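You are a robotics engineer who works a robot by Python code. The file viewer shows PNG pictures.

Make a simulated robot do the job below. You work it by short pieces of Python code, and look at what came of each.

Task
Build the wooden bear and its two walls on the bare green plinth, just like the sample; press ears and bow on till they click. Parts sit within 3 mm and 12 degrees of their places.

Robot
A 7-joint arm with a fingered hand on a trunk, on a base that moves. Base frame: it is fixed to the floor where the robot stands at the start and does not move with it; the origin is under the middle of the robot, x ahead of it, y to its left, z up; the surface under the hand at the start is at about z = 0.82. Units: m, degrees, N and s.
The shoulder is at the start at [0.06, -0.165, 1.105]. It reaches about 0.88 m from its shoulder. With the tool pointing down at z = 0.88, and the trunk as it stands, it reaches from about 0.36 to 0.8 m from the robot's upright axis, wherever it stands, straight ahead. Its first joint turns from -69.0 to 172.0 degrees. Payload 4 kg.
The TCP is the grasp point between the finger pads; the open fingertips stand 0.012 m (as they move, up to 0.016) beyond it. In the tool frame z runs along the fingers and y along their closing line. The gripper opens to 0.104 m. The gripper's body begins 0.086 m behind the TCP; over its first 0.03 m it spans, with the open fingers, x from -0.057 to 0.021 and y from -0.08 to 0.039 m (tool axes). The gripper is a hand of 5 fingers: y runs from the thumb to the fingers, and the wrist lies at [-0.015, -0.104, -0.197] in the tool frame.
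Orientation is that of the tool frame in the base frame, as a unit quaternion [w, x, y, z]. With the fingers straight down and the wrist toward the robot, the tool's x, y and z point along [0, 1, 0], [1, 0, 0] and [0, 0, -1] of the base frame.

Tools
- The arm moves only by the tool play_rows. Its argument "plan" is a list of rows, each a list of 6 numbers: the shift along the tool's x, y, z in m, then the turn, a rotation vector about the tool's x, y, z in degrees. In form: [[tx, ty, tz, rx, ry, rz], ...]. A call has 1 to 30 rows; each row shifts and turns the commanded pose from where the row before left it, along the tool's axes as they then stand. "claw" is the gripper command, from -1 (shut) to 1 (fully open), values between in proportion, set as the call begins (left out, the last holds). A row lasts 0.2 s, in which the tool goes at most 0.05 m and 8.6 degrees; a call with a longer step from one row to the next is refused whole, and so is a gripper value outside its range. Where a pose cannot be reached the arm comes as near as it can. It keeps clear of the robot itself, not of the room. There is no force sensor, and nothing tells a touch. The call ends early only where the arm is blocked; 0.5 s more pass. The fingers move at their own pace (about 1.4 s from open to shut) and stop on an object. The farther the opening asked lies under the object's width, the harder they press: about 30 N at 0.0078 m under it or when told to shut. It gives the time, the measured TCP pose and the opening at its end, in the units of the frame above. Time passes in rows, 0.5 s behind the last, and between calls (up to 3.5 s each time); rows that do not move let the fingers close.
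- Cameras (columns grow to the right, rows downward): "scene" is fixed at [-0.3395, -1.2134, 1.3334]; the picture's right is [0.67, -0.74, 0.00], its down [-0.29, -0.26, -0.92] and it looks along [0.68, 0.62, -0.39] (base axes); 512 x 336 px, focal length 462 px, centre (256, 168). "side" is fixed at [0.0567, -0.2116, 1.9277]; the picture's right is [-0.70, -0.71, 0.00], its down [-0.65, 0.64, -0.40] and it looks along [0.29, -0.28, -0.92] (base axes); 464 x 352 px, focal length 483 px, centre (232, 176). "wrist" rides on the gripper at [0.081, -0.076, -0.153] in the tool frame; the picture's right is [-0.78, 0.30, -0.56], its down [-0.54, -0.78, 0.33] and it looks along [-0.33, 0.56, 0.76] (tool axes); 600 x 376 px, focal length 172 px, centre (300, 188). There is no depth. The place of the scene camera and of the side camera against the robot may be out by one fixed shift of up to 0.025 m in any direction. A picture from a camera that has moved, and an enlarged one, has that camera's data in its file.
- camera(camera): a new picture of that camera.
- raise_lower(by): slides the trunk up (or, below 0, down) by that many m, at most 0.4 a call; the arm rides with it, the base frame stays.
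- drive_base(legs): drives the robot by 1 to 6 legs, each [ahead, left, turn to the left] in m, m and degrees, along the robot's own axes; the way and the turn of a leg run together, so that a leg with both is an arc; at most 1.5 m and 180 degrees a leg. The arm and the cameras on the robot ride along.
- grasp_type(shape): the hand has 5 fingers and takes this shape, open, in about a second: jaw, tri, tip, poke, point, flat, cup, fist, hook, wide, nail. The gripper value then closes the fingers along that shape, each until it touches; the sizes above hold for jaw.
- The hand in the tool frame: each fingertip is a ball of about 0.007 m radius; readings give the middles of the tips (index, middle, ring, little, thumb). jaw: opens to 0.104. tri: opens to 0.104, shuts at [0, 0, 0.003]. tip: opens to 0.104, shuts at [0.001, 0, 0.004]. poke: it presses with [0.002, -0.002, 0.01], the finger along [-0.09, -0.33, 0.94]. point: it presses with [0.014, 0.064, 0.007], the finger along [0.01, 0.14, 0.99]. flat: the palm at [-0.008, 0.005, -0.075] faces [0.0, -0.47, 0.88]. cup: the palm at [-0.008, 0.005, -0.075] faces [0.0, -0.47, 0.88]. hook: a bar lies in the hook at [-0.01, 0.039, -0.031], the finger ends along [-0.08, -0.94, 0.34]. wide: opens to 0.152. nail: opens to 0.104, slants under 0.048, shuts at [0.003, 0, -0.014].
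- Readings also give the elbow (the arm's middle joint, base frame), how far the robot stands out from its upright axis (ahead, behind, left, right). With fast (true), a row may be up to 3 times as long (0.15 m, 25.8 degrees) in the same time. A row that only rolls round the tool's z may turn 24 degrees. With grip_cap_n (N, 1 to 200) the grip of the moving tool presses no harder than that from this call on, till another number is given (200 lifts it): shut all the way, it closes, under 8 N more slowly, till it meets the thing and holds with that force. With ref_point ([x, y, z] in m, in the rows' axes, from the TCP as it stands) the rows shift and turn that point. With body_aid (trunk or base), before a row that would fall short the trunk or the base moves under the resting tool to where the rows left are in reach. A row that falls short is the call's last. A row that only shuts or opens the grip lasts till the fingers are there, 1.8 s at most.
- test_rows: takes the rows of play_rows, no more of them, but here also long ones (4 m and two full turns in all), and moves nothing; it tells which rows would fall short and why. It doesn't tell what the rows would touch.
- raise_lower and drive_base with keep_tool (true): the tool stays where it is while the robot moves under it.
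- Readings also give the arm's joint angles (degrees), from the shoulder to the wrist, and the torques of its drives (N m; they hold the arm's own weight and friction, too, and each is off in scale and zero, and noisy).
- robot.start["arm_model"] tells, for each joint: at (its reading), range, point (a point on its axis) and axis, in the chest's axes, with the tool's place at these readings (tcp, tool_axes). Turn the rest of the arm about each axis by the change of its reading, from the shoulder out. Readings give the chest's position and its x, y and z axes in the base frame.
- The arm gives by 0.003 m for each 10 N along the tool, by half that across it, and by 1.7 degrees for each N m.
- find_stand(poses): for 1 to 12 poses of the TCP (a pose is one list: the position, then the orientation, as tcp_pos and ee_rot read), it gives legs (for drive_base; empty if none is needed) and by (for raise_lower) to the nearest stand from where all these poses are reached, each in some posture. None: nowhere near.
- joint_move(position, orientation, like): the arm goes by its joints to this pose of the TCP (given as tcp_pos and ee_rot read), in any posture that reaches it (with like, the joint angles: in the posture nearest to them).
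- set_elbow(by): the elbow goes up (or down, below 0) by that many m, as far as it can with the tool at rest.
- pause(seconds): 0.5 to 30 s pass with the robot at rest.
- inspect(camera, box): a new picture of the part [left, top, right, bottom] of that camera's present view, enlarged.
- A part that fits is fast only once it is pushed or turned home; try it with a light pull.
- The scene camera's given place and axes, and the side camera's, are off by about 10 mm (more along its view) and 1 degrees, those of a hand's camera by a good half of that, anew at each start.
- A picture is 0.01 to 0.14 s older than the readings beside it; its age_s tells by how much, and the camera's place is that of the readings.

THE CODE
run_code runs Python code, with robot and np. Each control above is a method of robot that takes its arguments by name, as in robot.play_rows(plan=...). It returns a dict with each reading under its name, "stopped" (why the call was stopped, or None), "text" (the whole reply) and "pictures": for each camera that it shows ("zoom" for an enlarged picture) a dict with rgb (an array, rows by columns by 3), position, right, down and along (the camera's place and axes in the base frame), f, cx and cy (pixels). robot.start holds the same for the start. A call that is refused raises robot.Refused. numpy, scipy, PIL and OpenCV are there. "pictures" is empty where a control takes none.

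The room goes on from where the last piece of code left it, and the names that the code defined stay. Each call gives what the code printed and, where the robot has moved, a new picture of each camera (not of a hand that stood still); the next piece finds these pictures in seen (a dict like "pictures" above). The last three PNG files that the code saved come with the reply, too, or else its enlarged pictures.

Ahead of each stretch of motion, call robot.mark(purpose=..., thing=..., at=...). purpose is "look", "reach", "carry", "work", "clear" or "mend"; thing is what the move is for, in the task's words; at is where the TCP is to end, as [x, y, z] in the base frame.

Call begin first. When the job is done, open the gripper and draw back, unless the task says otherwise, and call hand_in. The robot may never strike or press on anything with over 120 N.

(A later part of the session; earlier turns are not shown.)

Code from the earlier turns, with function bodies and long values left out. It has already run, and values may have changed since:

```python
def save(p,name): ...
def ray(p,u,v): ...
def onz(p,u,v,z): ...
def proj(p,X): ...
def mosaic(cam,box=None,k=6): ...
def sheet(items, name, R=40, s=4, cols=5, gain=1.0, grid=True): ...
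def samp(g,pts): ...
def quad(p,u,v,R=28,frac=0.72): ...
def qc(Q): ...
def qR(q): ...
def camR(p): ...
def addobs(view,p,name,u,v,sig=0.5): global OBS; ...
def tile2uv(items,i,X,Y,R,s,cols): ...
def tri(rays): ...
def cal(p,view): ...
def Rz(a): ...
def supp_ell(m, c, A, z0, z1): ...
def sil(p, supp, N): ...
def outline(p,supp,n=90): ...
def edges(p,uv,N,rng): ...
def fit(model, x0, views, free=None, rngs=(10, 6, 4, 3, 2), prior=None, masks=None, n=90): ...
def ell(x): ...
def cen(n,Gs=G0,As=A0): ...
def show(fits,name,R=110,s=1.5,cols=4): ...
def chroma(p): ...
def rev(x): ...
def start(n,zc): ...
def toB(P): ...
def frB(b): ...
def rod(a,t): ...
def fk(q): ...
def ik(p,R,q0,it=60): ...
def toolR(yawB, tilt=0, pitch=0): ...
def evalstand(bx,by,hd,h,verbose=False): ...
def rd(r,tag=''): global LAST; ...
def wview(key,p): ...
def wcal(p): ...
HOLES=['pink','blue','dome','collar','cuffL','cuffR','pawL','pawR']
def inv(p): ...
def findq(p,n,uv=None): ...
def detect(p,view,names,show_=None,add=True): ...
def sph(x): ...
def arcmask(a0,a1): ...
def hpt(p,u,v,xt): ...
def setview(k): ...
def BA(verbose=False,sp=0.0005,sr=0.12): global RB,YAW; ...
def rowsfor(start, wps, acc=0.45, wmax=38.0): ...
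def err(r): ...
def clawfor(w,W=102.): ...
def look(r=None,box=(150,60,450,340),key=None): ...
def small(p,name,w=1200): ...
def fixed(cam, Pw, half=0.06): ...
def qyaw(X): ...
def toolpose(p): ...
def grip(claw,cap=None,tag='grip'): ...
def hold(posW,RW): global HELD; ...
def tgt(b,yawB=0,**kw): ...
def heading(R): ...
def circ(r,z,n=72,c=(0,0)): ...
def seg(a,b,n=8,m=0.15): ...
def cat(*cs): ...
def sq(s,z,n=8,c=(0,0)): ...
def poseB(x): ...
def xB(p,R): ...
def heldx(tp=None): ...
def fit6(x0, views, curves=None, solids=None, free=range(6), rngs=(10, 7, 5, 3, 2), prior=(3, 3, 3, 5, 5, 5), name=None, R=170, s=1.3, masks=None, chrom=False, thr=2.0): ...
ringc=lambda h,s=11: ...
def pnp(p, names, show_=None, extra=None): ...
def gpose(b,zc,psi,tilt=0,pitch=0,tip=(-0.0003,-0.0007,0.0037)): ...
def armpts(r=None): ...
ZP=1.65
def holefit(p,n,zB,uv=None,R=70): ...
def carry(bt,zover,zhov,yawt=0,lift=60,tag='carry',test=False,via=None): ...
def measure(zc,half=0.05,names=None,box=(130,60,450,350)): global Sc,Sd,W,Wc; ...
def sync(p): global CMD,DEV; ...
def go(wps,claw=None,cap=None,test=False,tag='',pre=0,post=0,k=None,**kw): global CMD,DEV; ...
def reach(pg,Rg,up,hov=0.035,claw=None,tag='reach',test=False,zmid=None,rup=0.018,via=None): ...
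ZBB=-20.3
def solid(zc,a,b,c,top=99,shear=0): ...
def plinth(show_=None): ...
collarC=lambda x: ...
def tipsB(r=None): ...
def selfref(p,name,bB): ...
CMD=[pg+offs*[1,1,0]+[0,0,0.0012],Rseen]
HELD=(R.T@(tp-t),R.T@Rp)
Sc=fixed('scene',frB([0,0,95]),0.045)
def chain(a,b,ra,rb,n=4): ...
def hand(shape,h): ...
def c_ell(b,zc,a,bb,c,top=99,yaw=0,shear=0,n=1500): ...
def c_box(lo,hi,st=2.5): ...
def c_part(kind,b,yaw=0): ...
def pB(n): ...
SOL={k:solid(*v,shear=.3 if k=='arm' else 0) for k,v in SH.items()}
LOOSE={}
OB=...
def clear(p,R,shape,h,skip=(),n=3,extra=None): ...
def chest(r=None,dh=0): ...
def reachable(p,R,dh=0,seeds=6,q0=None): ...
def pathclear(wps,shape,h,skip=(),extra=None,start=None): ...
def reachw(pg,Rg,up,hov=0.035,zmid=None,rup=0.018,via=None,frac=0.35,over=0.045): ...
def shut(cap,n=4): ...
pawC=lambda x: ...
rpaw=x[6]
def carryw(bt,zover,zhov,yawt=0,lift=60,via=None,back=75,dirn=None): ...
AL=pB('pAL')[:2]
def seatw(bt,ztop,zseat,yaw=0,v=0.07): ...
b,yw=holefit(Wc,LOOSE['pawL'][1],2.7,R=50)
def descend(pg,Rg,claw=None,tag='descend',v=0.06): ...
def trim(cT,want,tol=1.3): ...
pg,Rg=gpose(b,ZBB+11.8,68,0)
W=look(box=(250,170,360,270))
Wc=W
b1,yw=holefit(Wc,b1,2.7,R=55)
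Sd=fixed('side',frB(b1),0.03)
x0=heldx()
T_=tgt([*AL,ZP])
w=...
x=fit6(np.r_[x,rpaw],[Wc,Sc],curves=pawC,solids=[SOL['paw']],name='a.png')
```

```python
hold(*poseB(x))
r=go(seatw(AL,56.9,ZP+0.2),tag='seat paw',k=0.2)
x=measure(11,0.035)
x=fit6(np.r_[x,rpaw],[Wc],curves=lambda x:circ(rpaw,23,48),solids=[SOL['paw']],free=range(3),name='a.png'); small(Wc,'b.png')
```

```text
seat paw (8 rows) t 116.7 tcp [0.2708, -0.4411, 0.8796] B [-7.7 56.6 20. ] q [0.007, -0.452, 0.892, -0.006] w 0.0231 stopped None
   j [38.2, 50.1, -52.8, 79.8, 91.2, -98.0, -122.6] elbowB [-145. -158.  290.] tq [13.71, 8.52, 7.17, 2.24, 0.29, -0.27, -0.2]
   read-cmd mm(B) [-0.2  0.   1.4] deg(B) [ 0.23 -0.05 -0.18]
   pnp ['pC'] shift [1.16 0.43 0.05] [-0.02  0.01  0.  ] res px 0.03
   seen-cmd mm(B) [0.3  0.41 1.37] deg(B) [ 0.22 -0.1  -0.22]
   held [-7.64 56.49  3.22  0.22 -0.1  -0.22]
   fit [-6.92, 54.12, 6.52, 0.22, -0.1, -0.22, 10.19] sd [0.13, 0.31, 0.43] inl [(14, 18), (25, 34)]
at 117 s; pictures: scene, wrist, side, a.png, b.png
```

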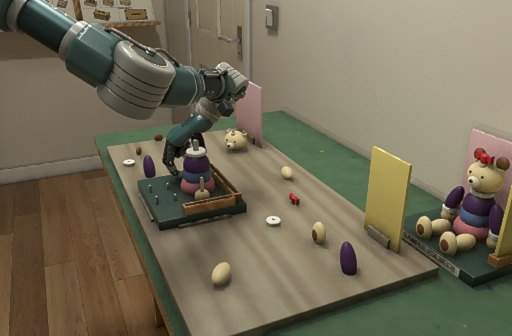

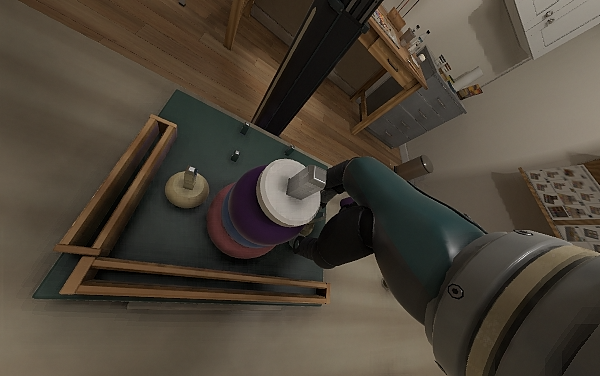

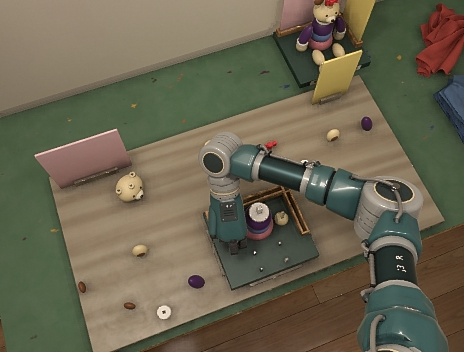

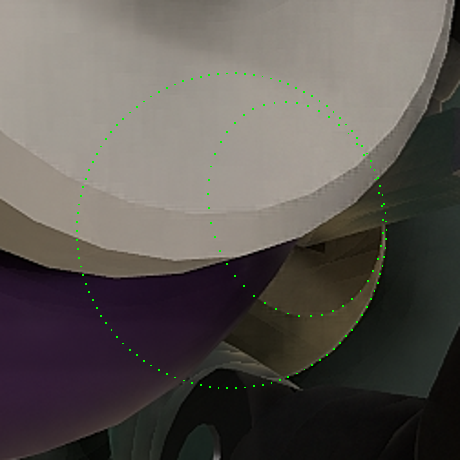

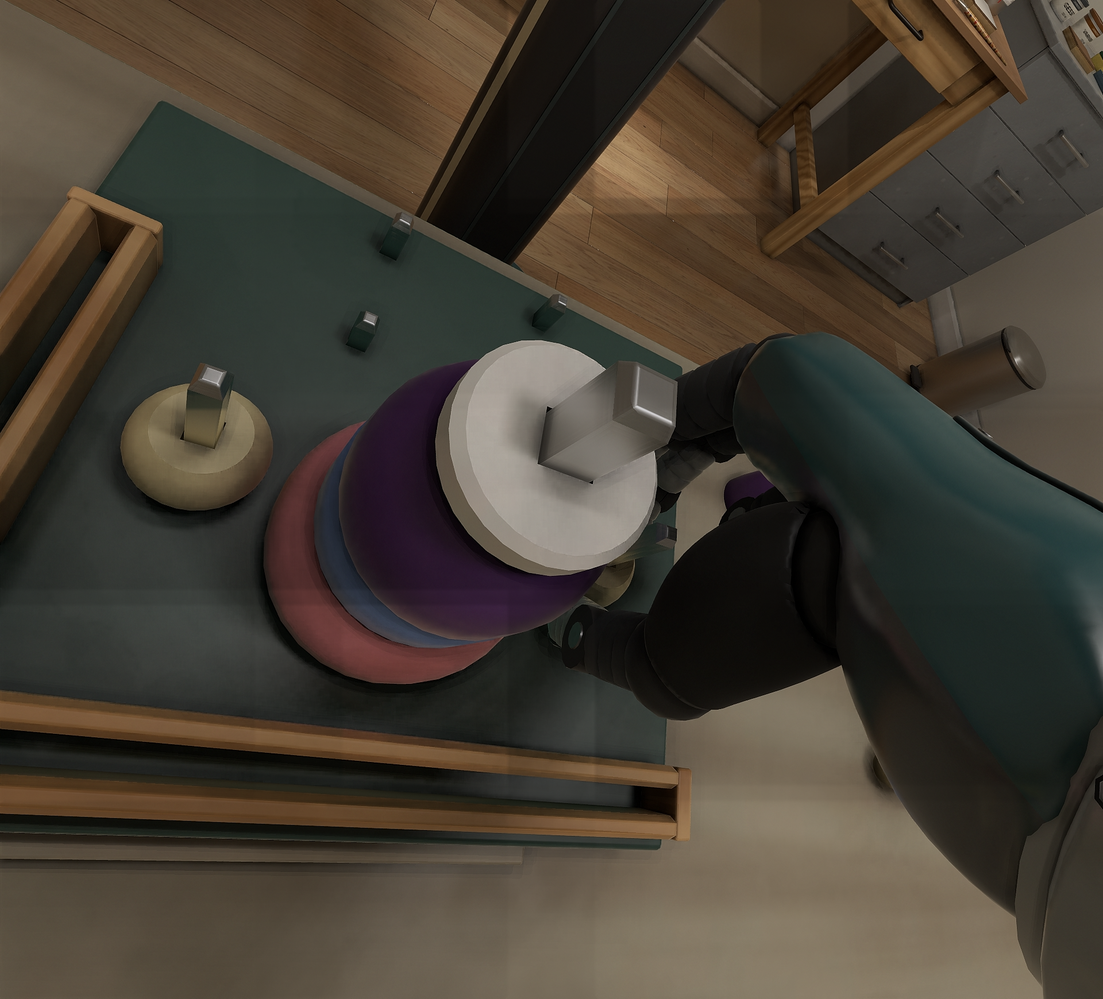

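```python
robot.mark(purpose='clear',thing='paw',at=(CMD[0]+[0,0,0.065]).tolist())
r=grip(clawfor(38),tag='open')
OB['PawL']=c_part('paw',(*AL,ZP))
nailT=(0.0012,-0.0007,-0.0137)
for psi in(160,170,180):
    p,R=gpose(AL,34+12.5,psi,0,0,tip=nailT); print('place',psi,clear(p,R,'nail',27),reachable(p,R,seeds=0))
    p,R=gpose(LOOSE['cuffL'][1],ZBB+12,psi-5.4,0,0,tip=nailT); print('pick',clear(p,R,'nail',27,skip=('cuffL',)),reachable(p,R,seeds=0))
pg,Rg=gpose(LOOSE['cuffL'][1],ZBB+12,165,0,0,tip=nailT)
w=reachw(pg,Rg,0.075,0.04); pathclear(w,'tri',27); go(w+[dict(p=pg)],test=True); print(clear(pg+[0,0,.04],Rg,'tip',59))
```

```text
open t 118.2 tcp [0.2713, -0.441, 0.8791] B [-7.3 56.9 19.5] q [0.007, -0.452, 0.892, -0.007] w 0.0376 stopped None
   j [38.2, 50.1, -52.8, 79.7, 91.1, -98.0, -122.6] elbowB [-140. -159.  295.] tq [13.3, 9.49, 7.05, 2.7, 0.56, -0.49, -0.14]
   read-cmd mm(B) [-0.  -0.1 -0.5] deg(B) [-0.07 -0.04  0.04]
   tips [[9.3, 25.7, 4.0], [-9.4, 25.6, 3.7], [-24.8, -7.6, -56.5], [-36.3, -8.0, -61.7], [0.9, -27.7, 2.8]]
place 160 [(4.0, 'pAL', [-10, 0, -35]), (11.2, 'body', [1, -37, -14]), (19.4, 'PawL', [1, -27, -14])] ([58.0, 57.0, -84.0, 80.0, 110.0, -83.0, -120.0], np.float64(0.0), 32, [-112.0, -171.0, 361.0])
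pick [(1.8, 'board', None), (24.4, 'ear2', [-41, 0, -43]), (39.8, 'armL', [0, -44, -35])] ([39.0, 31.0, -63.0, 83.0, 86.0, -81.0, -93.0], np.float64(0.0), 34, [-138.0, -59.0, 237.0])
place 170 [(4.2, 'pAL', [-10, 0, -35]), (16.1, 'body', [1, -27, -14]), (19.3, 'slotB', [1, -47, -14])] ([66.0, 54.0, -95.0, 79.0, 112.0, -84.0, -128.0], np.float64(0.0), 31, [-96.0, -155.0, 378.0])
pick [(1.8, 'board', None), (27.0, 'ear2', [-41, 0, -43]), (47.2, 'armL', [0, -44, -35])] ([46.0, 30.0, -73.0, 80.0, 91.0, -81.0, -100.0], np.float64(0.0), 34, [-115.0, -43.0, 259.0])
place 180 [(4.3, 'pAL', [-10, 0, -35]), (19.0, 'slotB', [1, -47, -14]), (19.5, 'PawL', [1, -27, -14])] ([72.0, 52.0, -105.0, 79.0, 113.0, -84.0, -135.0], np.float64(0.0), 31, [-82.0, -139.0, 393.0])
pick [(1.8, 'board', None), (31.4, 'ear2', [-41, 0, -43]), (54.4, 'armL', [0, -42, -58])] ([53.0, 29.0, -83.0, 78.0, 97.0, -81.0, -108.0], np.float64(0.0), 34, [-95.0, -24.0, 282.0])
   path [('PawL', (4.6, np.float64(0.0))), ('plinth', (6.8, np.float64(0.0))), ('body', (9.4, np.float64(0.0))), ('pAL', (14.9, np.float64(0.0))), ('cuffL', (19.9, np.float64(11.0)))]
13 rows: every row is in reach
[(27.0, 'board', None), (42.5, 'cuffL', [0, -59, 3]), (49.6, 'armL', [0, -58, -8])]
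at 118 s; pictures: scene, wrist, side
```

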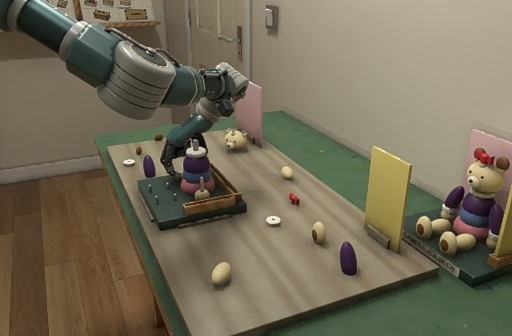

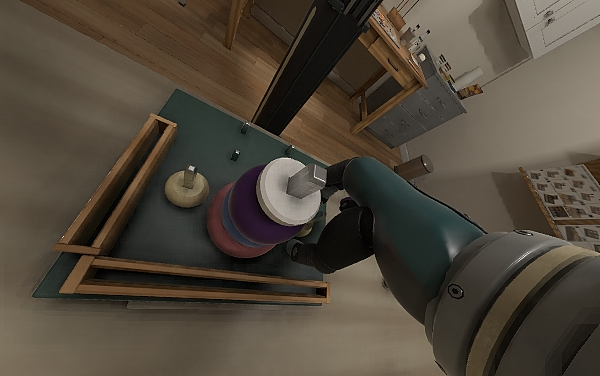

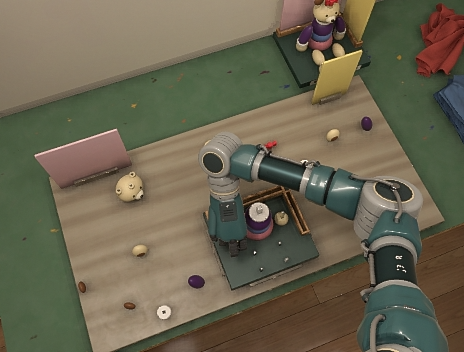

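```python
robot.mark(purpose='reach',thing='cuff',at=pg.tolist())
r=go(w,tag='hover cuff',cap=9)
r=rd(robot.grasp_type(shape='nail'),'nail')
W=look(box=(200,130,400,300)); Wc=W; sync(Wc); small(Wc,'a.png')
b,yw=holefit(Wc,LOOSE['cuffL'][1],-10.3,R=50)
```

```text
hover cuff (11 rows) t 120.9 tcp [0.2567, -0.217, 0.8762] B [-108.1  257.4   16.6] q [-0.003, -0.44, 0.898, -0.003] w 0.0375 stopped None
   j [40.4, 29.2, -59.6, 86.7, 84.8, -92.4, -95.3] elbowB [-130.  -43.  238.] tq [15.49, 2.56, 6.34, 3.44, 0.67, -0.12, -0.1]
   read-cmd mm(B) [-2.7 -0.2 -1.4] deg(B) [-0.48 -0.03  0.17]
nail t 121.8 tcp [0.2569, -0.2167, 0.8766] B [-108.   257.8   17. ] q [-0.002, -0.44, 0.898, -0.002] w 0.0923 stopped None
   j [40.4, 29.2, -59.6, 86.7, 84.8, -92.3, -95.3] elbowB [-130.  -43.  238.] tq [14.95, 3.07, 6.52, 3.78, 0.71, -0.14, -0.08]
   seen-cmd mm(B) [-3.16  0.36 -0.95] deg(B) [-0.31 -0.07  0.26]
   hole [-106.51  255.87  -10.3 ] yaw -5.1 sides [6.93 6.95 6.94 6.96]
at 123 s; pictures: scene, wrist, side, a.png
```

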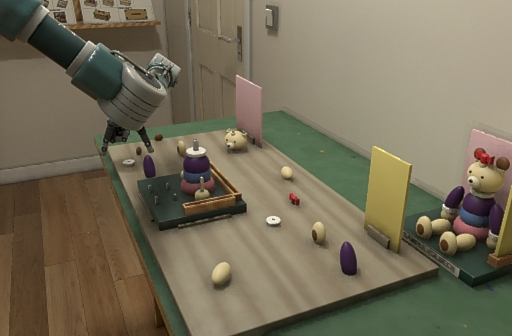

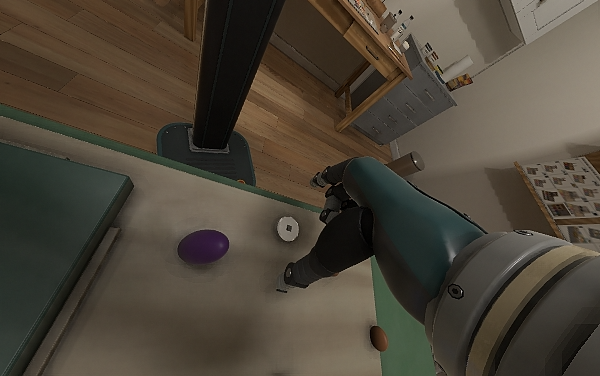

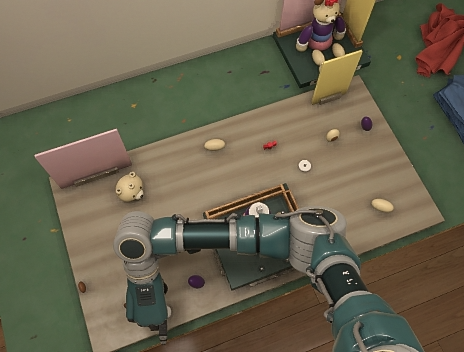

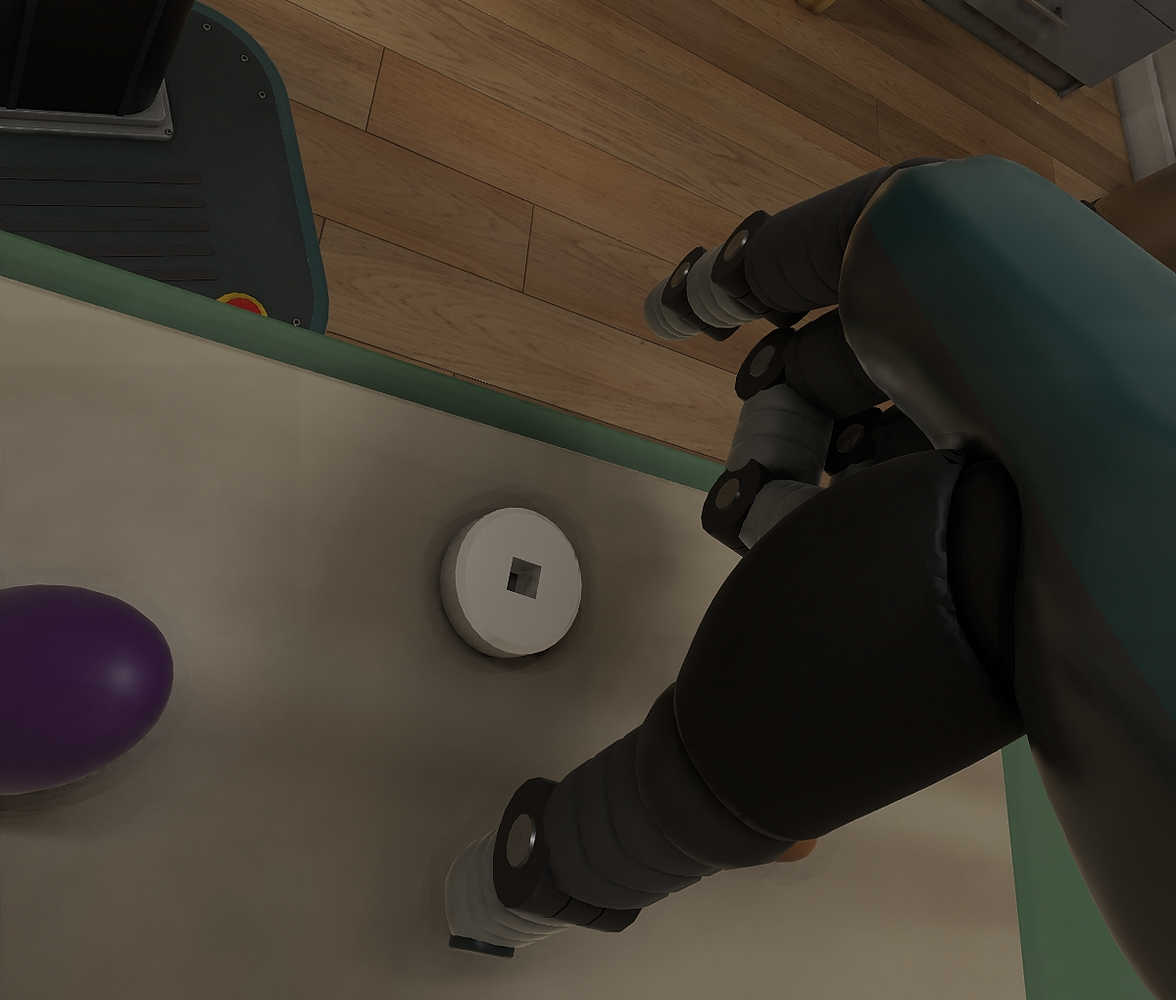

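```python
pg,Rg=gpose(b,ZBB+11.5,165,0,0,tip=nailT)
r=go([dict(p=pg+[0,0,0.016],R=Rg,v=0.028,r=0.004),dict(p=pg,v=0.025)],claw=clawfor(41,104),tag='round cuff',pre=1)
W=look(box=(250,170,360,270)); Wc=W; sync(Wc); print((np.array(r['fingertips'])*1e3).round(1)[[0,4]])
b1,yw=holefit(Wc,b,-10.3,R=55); Sc=fixed('scene',frB(b1),0.03)
cuffC=lambda x:cat(circ(x[6],10.0,56),sq(7,10.0))
x=fit6([b1[0],b1[1],ZBB,0,0,yw,13.5],[Wc,Sc],curves=cuffC,free=[0,1,2,5,6],rngs=(6,4,2),name='a.png'); rcuff=x[6]
cT=CMD[1].T@(frB([x[0],x[1],x[2]+11.5])-CMD[0])*1e3; print(cT)
```

```text
round cuff (9 rows) t 128.3 tcp [0.2594, -0.219, 0.8374] B [-104.8  256.6  -22.2] q [0.0, -0.438, 0.899, 0.0] w 0.0415 stopped None
   j [38.4, 27.6, -60.5, 81.0, 82.8, -89.2, -100.2] elbowB [-144.  -41.  228.] tq [14.15, 2.94, 6.16, 4.06, 0.66, -0.14, -0.11]
   read-cmd mm(B) [ 2.  -0.6  0.3] deg(B) [ 0.    0.   -0.09]
   seen-cmd mm(B) [ 1.24 -1.11  0.44] deg(B) [-0.02 -0.03 -0.08]
[[  1.6  27.2 -13.2]
 [  0.8 -28.4 -14.9]]
   hole [-105.1   255.15  -10.3 ] yaw -4.81 sides [6.99 6.98 6.96 6.96]
   fit [-104.98, 254.8, -19.71, 0.0, 0.0, -5.04, 13.49] sd [0.04, 0.06, 0.07, 1.22, 0.03] inl [(65, 75), (72, 76)]
[  1.09271206  -0.98808014 -13.85300457]
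at 128 s; pictures: scene, wrist, side, a.png
```

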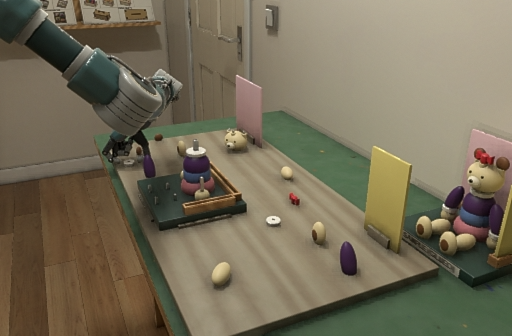

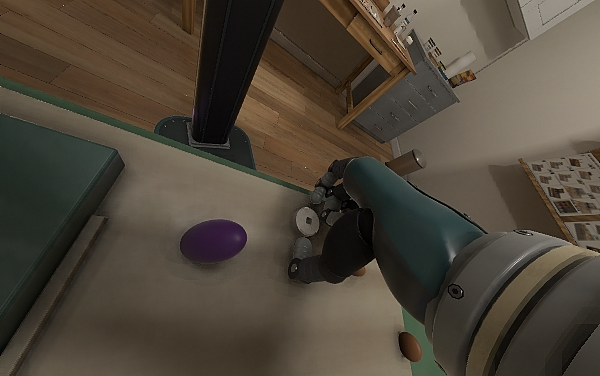

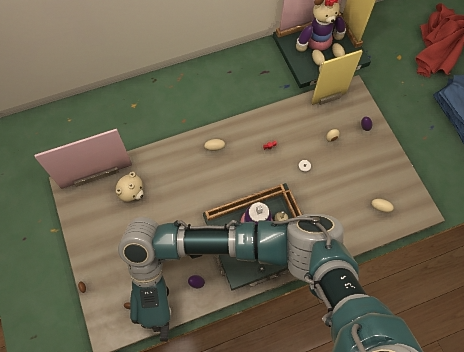

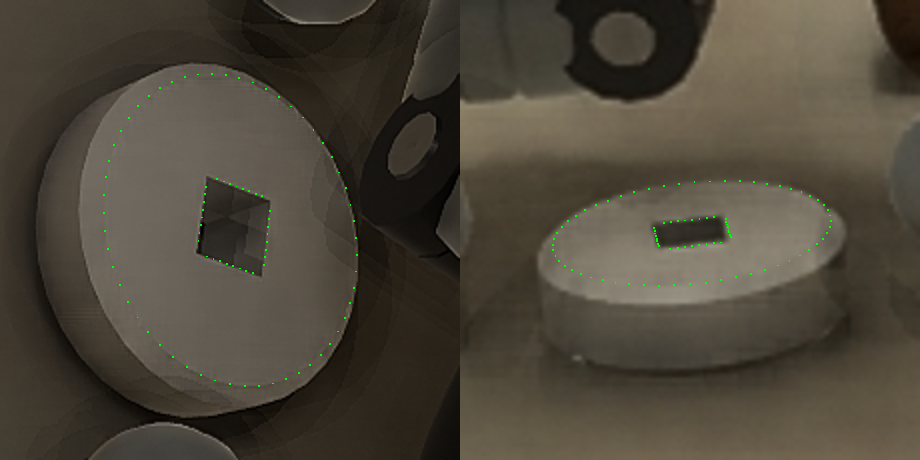

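```python
r=shut(5,4)
W=look(box=(250,170,360,270)); Wc=W; sync(Wc); Sc=fixed('scene',frB(b1),0.03)
x=fit6(np.r_[x[:6],rcuff],[Wc,Sc],curves=cuffC,rngs=(10,6,4,2),name='a.png'); hold(*poseB(x)); print(HELD[0]*1e3)
robot.mark(purpose='carry',thing='cuff',at=tgt([*AL,33])['p'].tolist())
r=go([dict(p=CMD[0]+[0,0,0.006],v=0.012,r=0.002),dict(p=CMD[0]+[0,0,0.02],v=0.04)],tag='lift',k=0)
W=look(box=(250,170,360,270)); Wc=W; sync(Wc); Sc=fixed('scene',frB(heldx()[:3]),0.03); print(heldx())
x=fit6(np.r_[heldx(),rcuff],[Wc,Sc],curves=cuffC,rngs=(10,6,4,2),name='b.png')
```

```text
shut t 130.8 tcp [0.2596, -0.2191, 0.8379] B [-104.6  256.6  -21.7] q [0.0, -0.438, 0.899, 0.0] w 0.0239 stopped None
   j [38.4, 27.6, -60.5, 81.0, 82.9, -89.2, -100.2] elbowB [-144.  -41.  228.] tq [13.87, 2.65, 5.93, 3.03, 0.37, -0.11, -0.21]
   read-cmd mm(B) [1.  0.5 0.4] deg(B) [ 0.02  0.03 -0.01]
   tips [[3.2, 18.8, -14.1], [-9.3, -2.2, -57.2], [3.3, -20.9, -14.7]]
   seen-cmd mm(B) [ 0.23 -0.02  0.48] deg(B) [0.02 0.   0.  ]
   fit [-104.87, 254.41, -19.74, 0.01, -0.37, -4.49, 13.49] sd [0.07, 0.1, 0.09, 0.24, 0.38, 1.03] inl [(65, 72), (67, 71)]
[ 1.47820614 -0.95579421 -1.84338342]
lift (5 rows) t 132.1 tcp [0.2595, -0.2198, 0.8548] B [-104.4  255.9   -4.8] q [0.002, -0.437, 0.899, -0.002] w 0.0239 stopped None
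   j [39.9, 28.7, -61.0, 83.3, 84.4, -89.7, -98.3] elbowB [-133.  -44.  237.] tq [14.35, 2.58, 6.19, 3.75, 0.71, -0.07, -0.14]
   read-cmd mm(B) [ 1.  -0.1 -3.2] deg(B) [ 0.02 -0.29 -0.11]
   seen-cmd mm(B) [ 0.54  0.37 -2.46] deg(B) [ 0.03 -0.21  0.  ]
[-1.04338514e+02  2.54780649e+02 -2.20001552e+00  4.43990660e-02
 -5.80045862e-01 -4.49241154e+00]
   fit [-104.54, 255.51, -3.22, 2.08, -1.55, -4.4, 13.49] sd [0.08, 0.09, 0.08, 0.3, 0.42, 0.78] inl [(58, 69), (52, 66)]
at 132 s; pictures: scene, wrist, side, a.png, b.png
```

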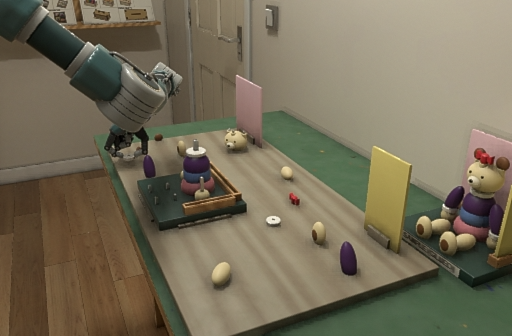

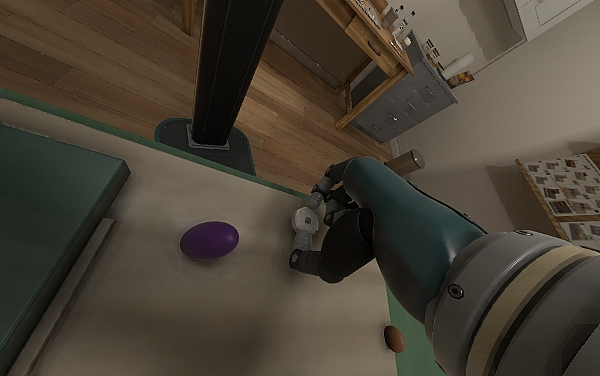

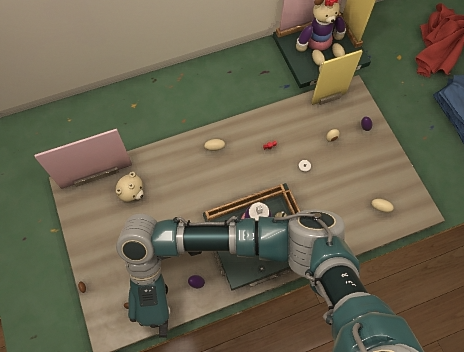

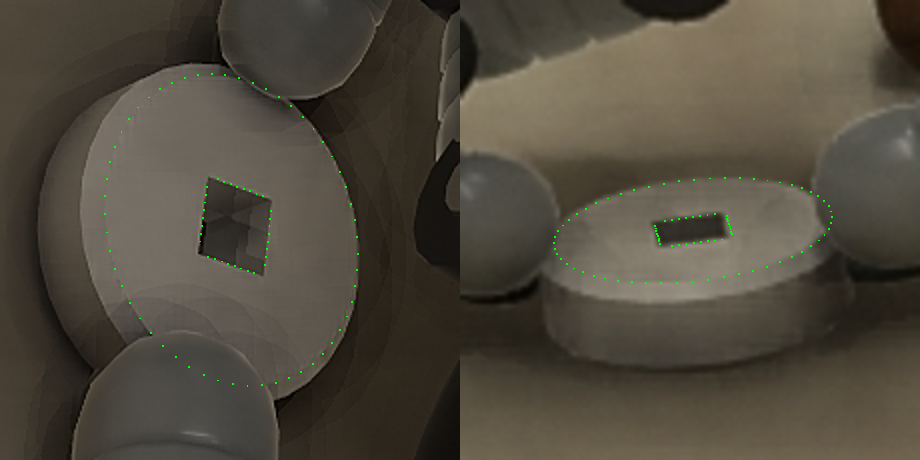

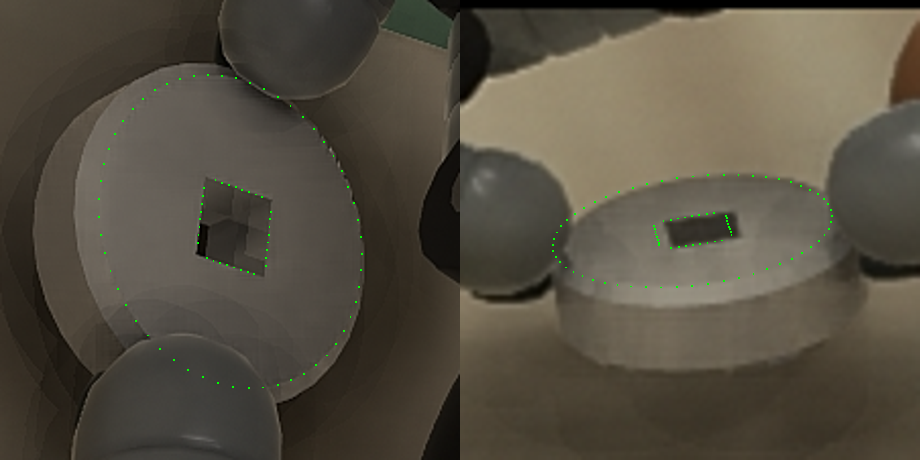

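```python
x=fit6(np.r_[heldx(),rcuff],[Wc],curves=cuffC,rngs=(6,4,2),prior=(1,1,1,2,2,2)); hold(*poseB(x)); HOLES.remove('cuffL'); OB.pop('cuffL')
w=carryw(AL,77,64,lift=65); pathclear(w,'nail',21); go(w,test=True)
r=go(w,tag='carry cuff',post=1)
x=measure(5,0.03)
x=fit6(np.r_[x,rcuff],[Wc,Sc],curves=cuffC,name='a.png'); small(Wc,'b.png')
```

```text
fit [-104.86, 256.27, -4.01, 3.21, -1.4, -4.58, 13.49] sd [0.25, 0.4, 0.51, 0.52, 0.59, 0.71] inl [(62, 69)]
   path [('body', (19.0, np.float64(10.0))), ('pAL', (19.6, np.float64(10.0))), ('board', (19.9, np.float64(0.0))), ('pC', (40.0, np.float64(9.1))), ('ear2', (40.5, np.float64(0.0)))]
10 rows: every row is in reach
carry cuff (11 rows) t 134.5 tcp [0.2706, -0.4411, 0.9219] B [-7.9 56.5 62.3] q [-0.028, -0.475, 0.879, -0.009] w 0.0236 stopped None
   j [45.4, 51.4, -58.1, 82.3, 95.4, -103.6, -118.7] elbowB [-127. -156.  312.] tq [13.66, 8.59, 7.06, 2.3, 0.51, -0.41, -0.05]
   read-cmd mm(B) [ 0.1  0.3 -1.6] deg(B) [0.12 0.31 0.21]
   pnp ['pLR', 'pC'] shift [ 1.    0.38 -0.1 ] [0.05 0.06 0.06] res px 0.25
   seen-cmd mm(B) [ 0.1   0.87 -1.88] deg(B) [0.17 0.39 0.14]
   held [-7.86 56.88 62.11  0.17  0.39  0.14]
   fit [-8.23, 58.71, 60.67, 5.14, -1.14, 0.21, 13.49] sd [0.1, 0.08, 0.1, 0.33, 0.43, 1.13] inl [(66, 78), (37, 60)]
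at 135 s; pictures: scene, wrist, side, a.png, b.png
```

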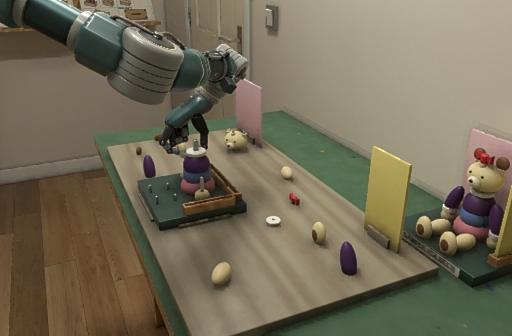

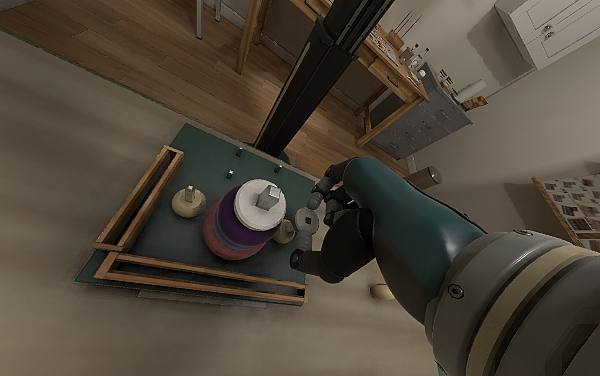

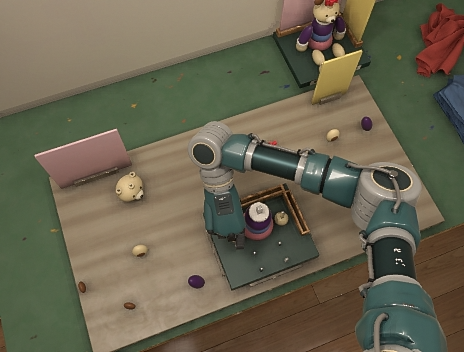

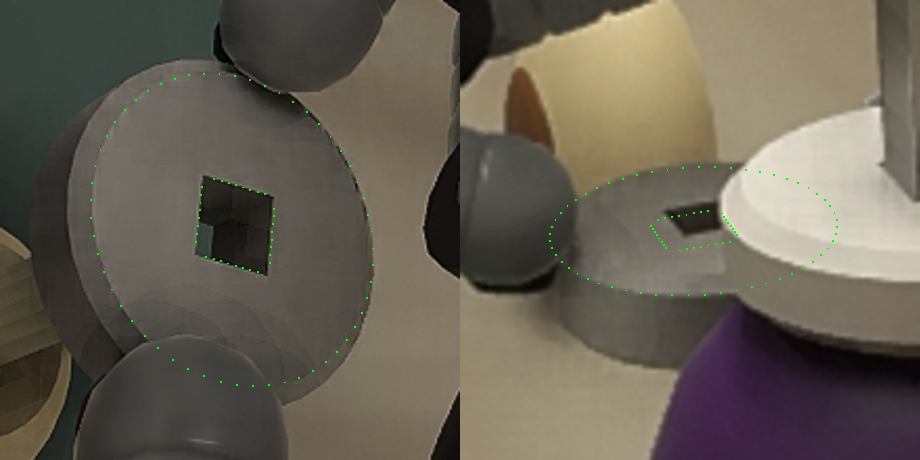

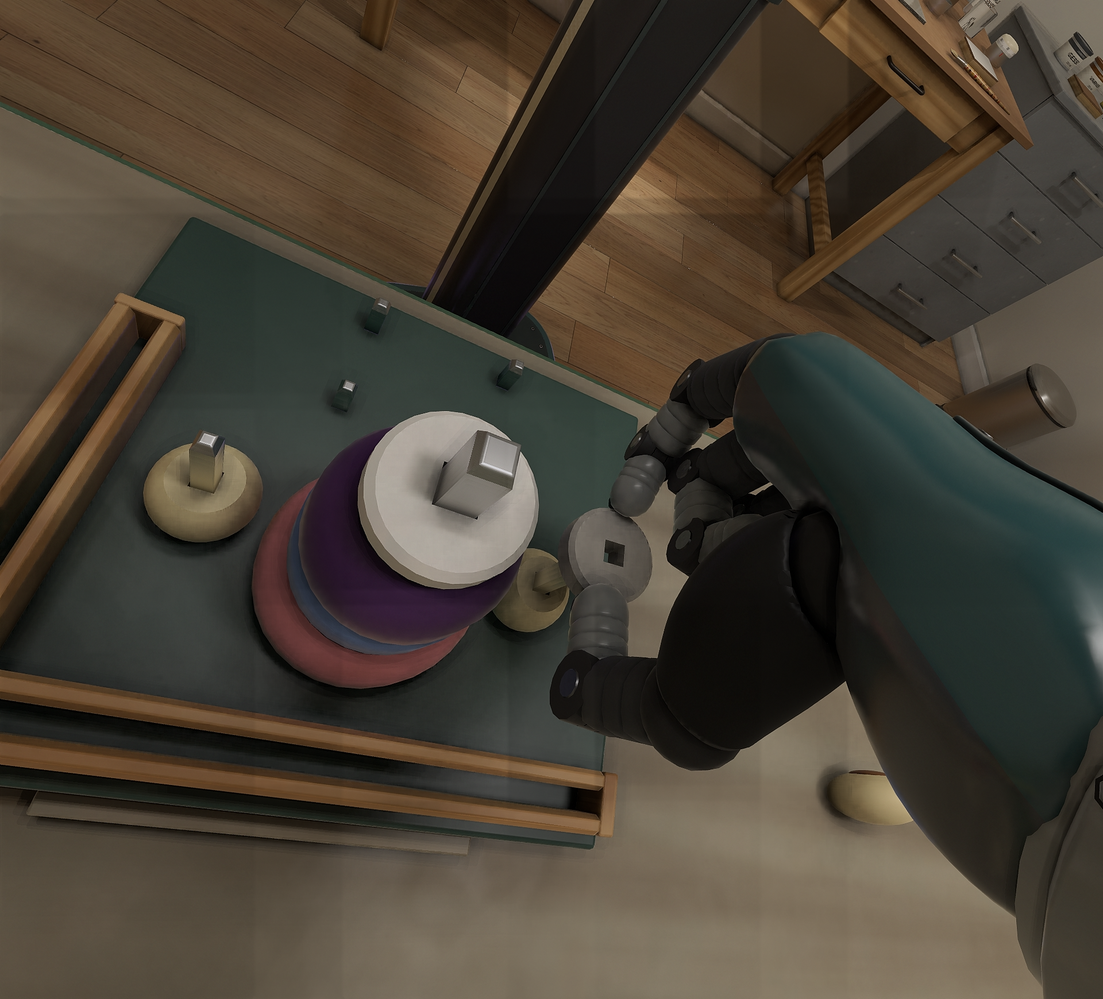

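```python
xh=heldx()
cuffS=lambda m:supp_ell(m,np.array([0,0,.005]),np.diag([.015,.015,5.0]),0.0015,0.0085)
x1=fit6(np.r_[xh[:3],5,0,0,rcuff],[Wc],curves=cuffC,solids=[],rngs=(8,5,3,2),prior=(2,2,2,5,5,3))
Q=quad(Sc,*proj(Sc,frB([-7,57,72]))+[-3,-1],R=20); print(Q,proj(Sc,frB([-7,57,72])))
sheet([(Sc,*proj(Sc,frB([-8,57,68])),'',proj(Sc,np.array([frB([-8+i,57,72]) for i in(-3.5,3.5)]+[frB([-8,56,56.9])])))],'b.png',R=55,s=8)
for z0 in(61,62,63):
    x=fit6(np.r_[-7,57.5,z0,5,0,0,rcuff],[Wc,Sc],curves=cuffC,rngs=(5,3,2),masks=[None,lambda uv,N:uv[:,0]<proj(Sc,frB([-6,57,72]))[0]],name='a.png' if z0==62 else None)
```

```text
fit [-7.84, 57.52, 61.96, 2.97, -0.07, 0.77, 13.49] sd [0.23, 0.31, 0.42, 0.5, 0.51, 0.92] inl [(70, 78)]
[[84.1646687  67.47862465]
 [85.21366673 74.66542938]
 [75.72896055 76.54291998]
 [70.15611165 70.23681786]] [82.08192922 71.92450961]
   fit [-7.07, 58.84, 60.81, 7.25, 4.1, 3.73, 13.49] sd [0.12, 0.11, 0.11, 0.52, 0.65, 1.58] inl [(34, 51), (24, 38)]
   fit [-7.67, 57.08, 62.26, 1.81, -0.11, 1.22, 13.49] sd [0.09, 0.08, 0.08, 0.26, 0.39, 0.77] inl [(61, 75), (37, 45)]
   fit [-7.68, 57.08, 62.27, 1.8, -0.06, 1.24, 13.49] sd [0.09, 0.08, 0.08, 0.26, 0.4, 0.77] inl [(61, 75), (37, 43)]
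at 135 s; pictures: b.png, a.png
```

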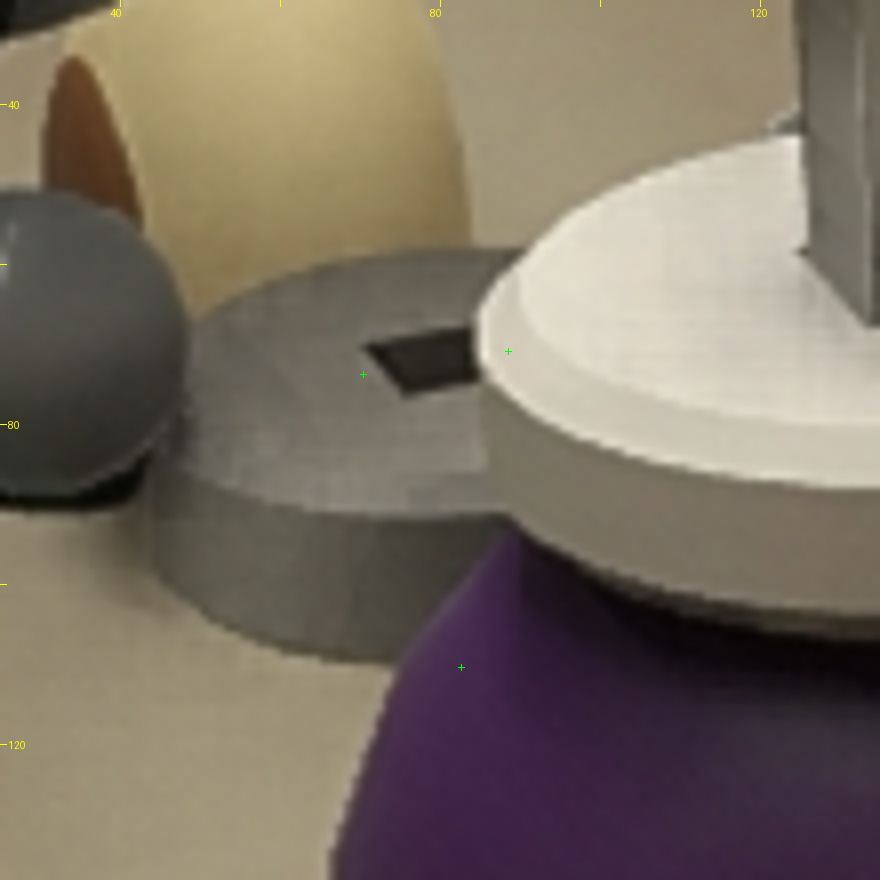

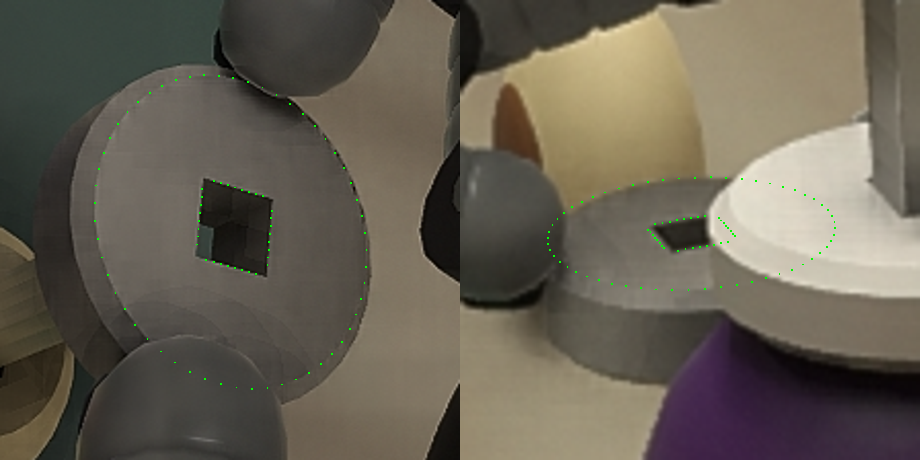

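```python
x[3]=2.2; hold(*poseB(x))
r=go([tgt([*AL,59.3],v=0.02)],tag='centre cuff',k=0.3)
x=measure(5,0.03)
x1=fit6(np.r_[x,rcuff],[Wc],curves=cuffC,rngs=(8,5,3,2),prior=(1,1,.6,3,3,3))
x=fit6(x1,[Wc,Sc],curves=cuffC,rngs=(4,3,2),masks=[None,lambda uv,N:uv[:,0]<proj(Sc,frB([-8,57,69]))[0]],name='a.png')
```

```text
centre cuff (2 rows) t 135.9 tcp [0.2689, -0.441, 0.9168] B [-9.5 55.9 57.2] q [-0.042, -0.462, 0.886, -0.02] w 0.0236 stopped None
   j [45.5, 50.9, -58.5, 81.7, 94.6, -103.7, -116.5] elbowB [-125. -153.  312.] tq [14.01, 8.75, 7.62, 2.62, 0.58, -0.51, -0.09]
   read-cmd mm(B) [-1.3 -0.1 -1.9] deg(B) [ 0.08 -0.2  -0.35]
   pnp ['pLR', 'pC'] shift [0.93 0.31 0.6 ] [ 0.03 -0.05  0.01] res px 0.17
   seen-cmd mm(B) [-0.19  0.16 -0.89] deg(B) [ 0.07 -0.14 -0.27]
   held [-8.16 56.17 58.41  0.07 -0.14 -0.27]
   fit [-8.1, 56.36, 58.41, 0.55, -0.59, -0.5, 13.49] sd [0.15, 0.19, 0.27, 0.45, 0.43, 0.83] inl [(67, 76)]
   fit [-8.08, 56.12, 58.54, -0.24, -0.34, -0.32, 13.49] sd [0.09, 0.1, 0.1, 0.3, 0.37, 0.77] inl [(59, 75), (22, 30)]
at 136 s; pictures: scene, wrist, side, a.png
```

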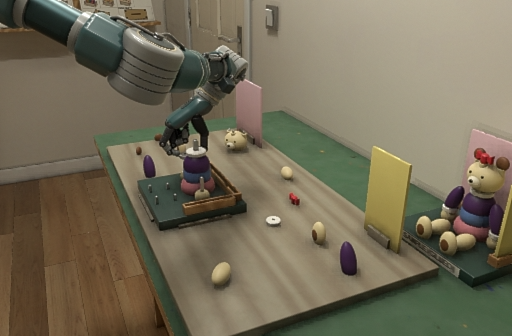

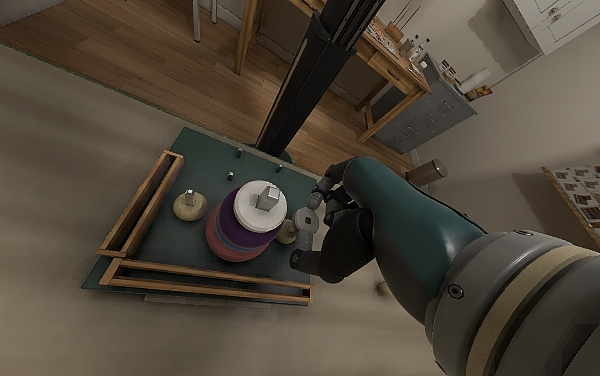

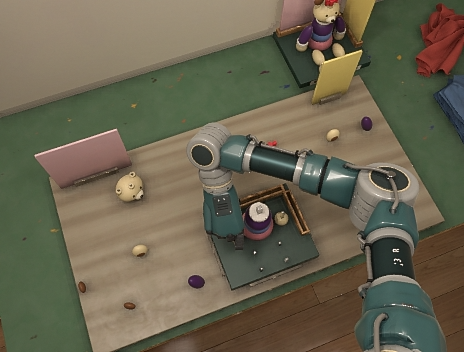

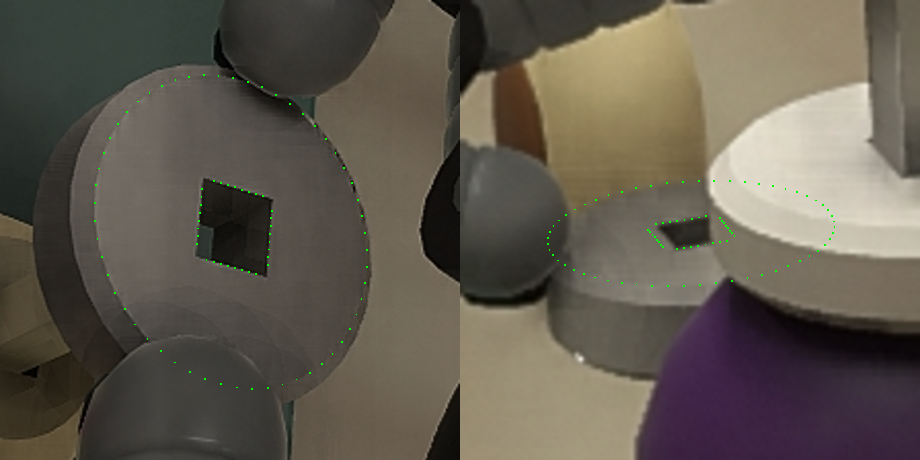

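```python
x[0]+=0.35; hold(*poseB(x)); T_=tgt([*AL,32]); print(clear(T_['p'],T_['R'],'nail',26))
r=go(seatw(AL,56.9,32.5,v=0.04),tag='seat cuff',k=0.1)
x=measure(5,0.04)
x1=fit6(np.r_[x,rcuff],[Wc],curves=lambda x:circ(rcuff,10,56),free=range(5),rngs=(8,5,3,2),prior=(1,1,.6,3,3,3),name='a.png'); small(Wc,'b.png')
```

```text
[(3.8, 'pAL', [-10, 0, -35]), (15.1, 'body', [1, -26, -14]), (17.8, 'PawL', [1, -26, -14])]
seat cuff (6 rows) t 137.3 tcp [0.2694, -0.44, 0.8938] B [-9.4 57.  34.2] q [-0.043, -0.466, 0.883, -0.017] w 0.0236 stopped None
   j [44.2, 49.1, -59.4, 78.6, 92.9, -102.2, -119.2] elbowB [-125. -148.  304.] tq [14.04, 7.93, 6.92, 2.62, 0.47, -0.44, -0.17]
   read-cmd mm(B) [-0.8  1.   2.1] deg(B) [-0.08 -0.04  0.15]
   pnp [] shift [0. 0. 0.] [0. 0. 0.] res px None
   seen-cmd mm(B) [-1.35 -0.03  1.77] deg(B) [-0.1   0.01  0.18]
   held [-9.320e+00  5.599e+01  3.427e+01 -1.000e-01  1.000e-02  1.800e-01]
   fit [-6.91, 53.28, 39.31, -1.18, -2.04, 0.18, 13.49] sd [0.37, 0.54, 0.79, 0.68, 0.59] inl [(33, 43)]
at 137 s; pictures: scene, wrist, side, a.png, b.png
```

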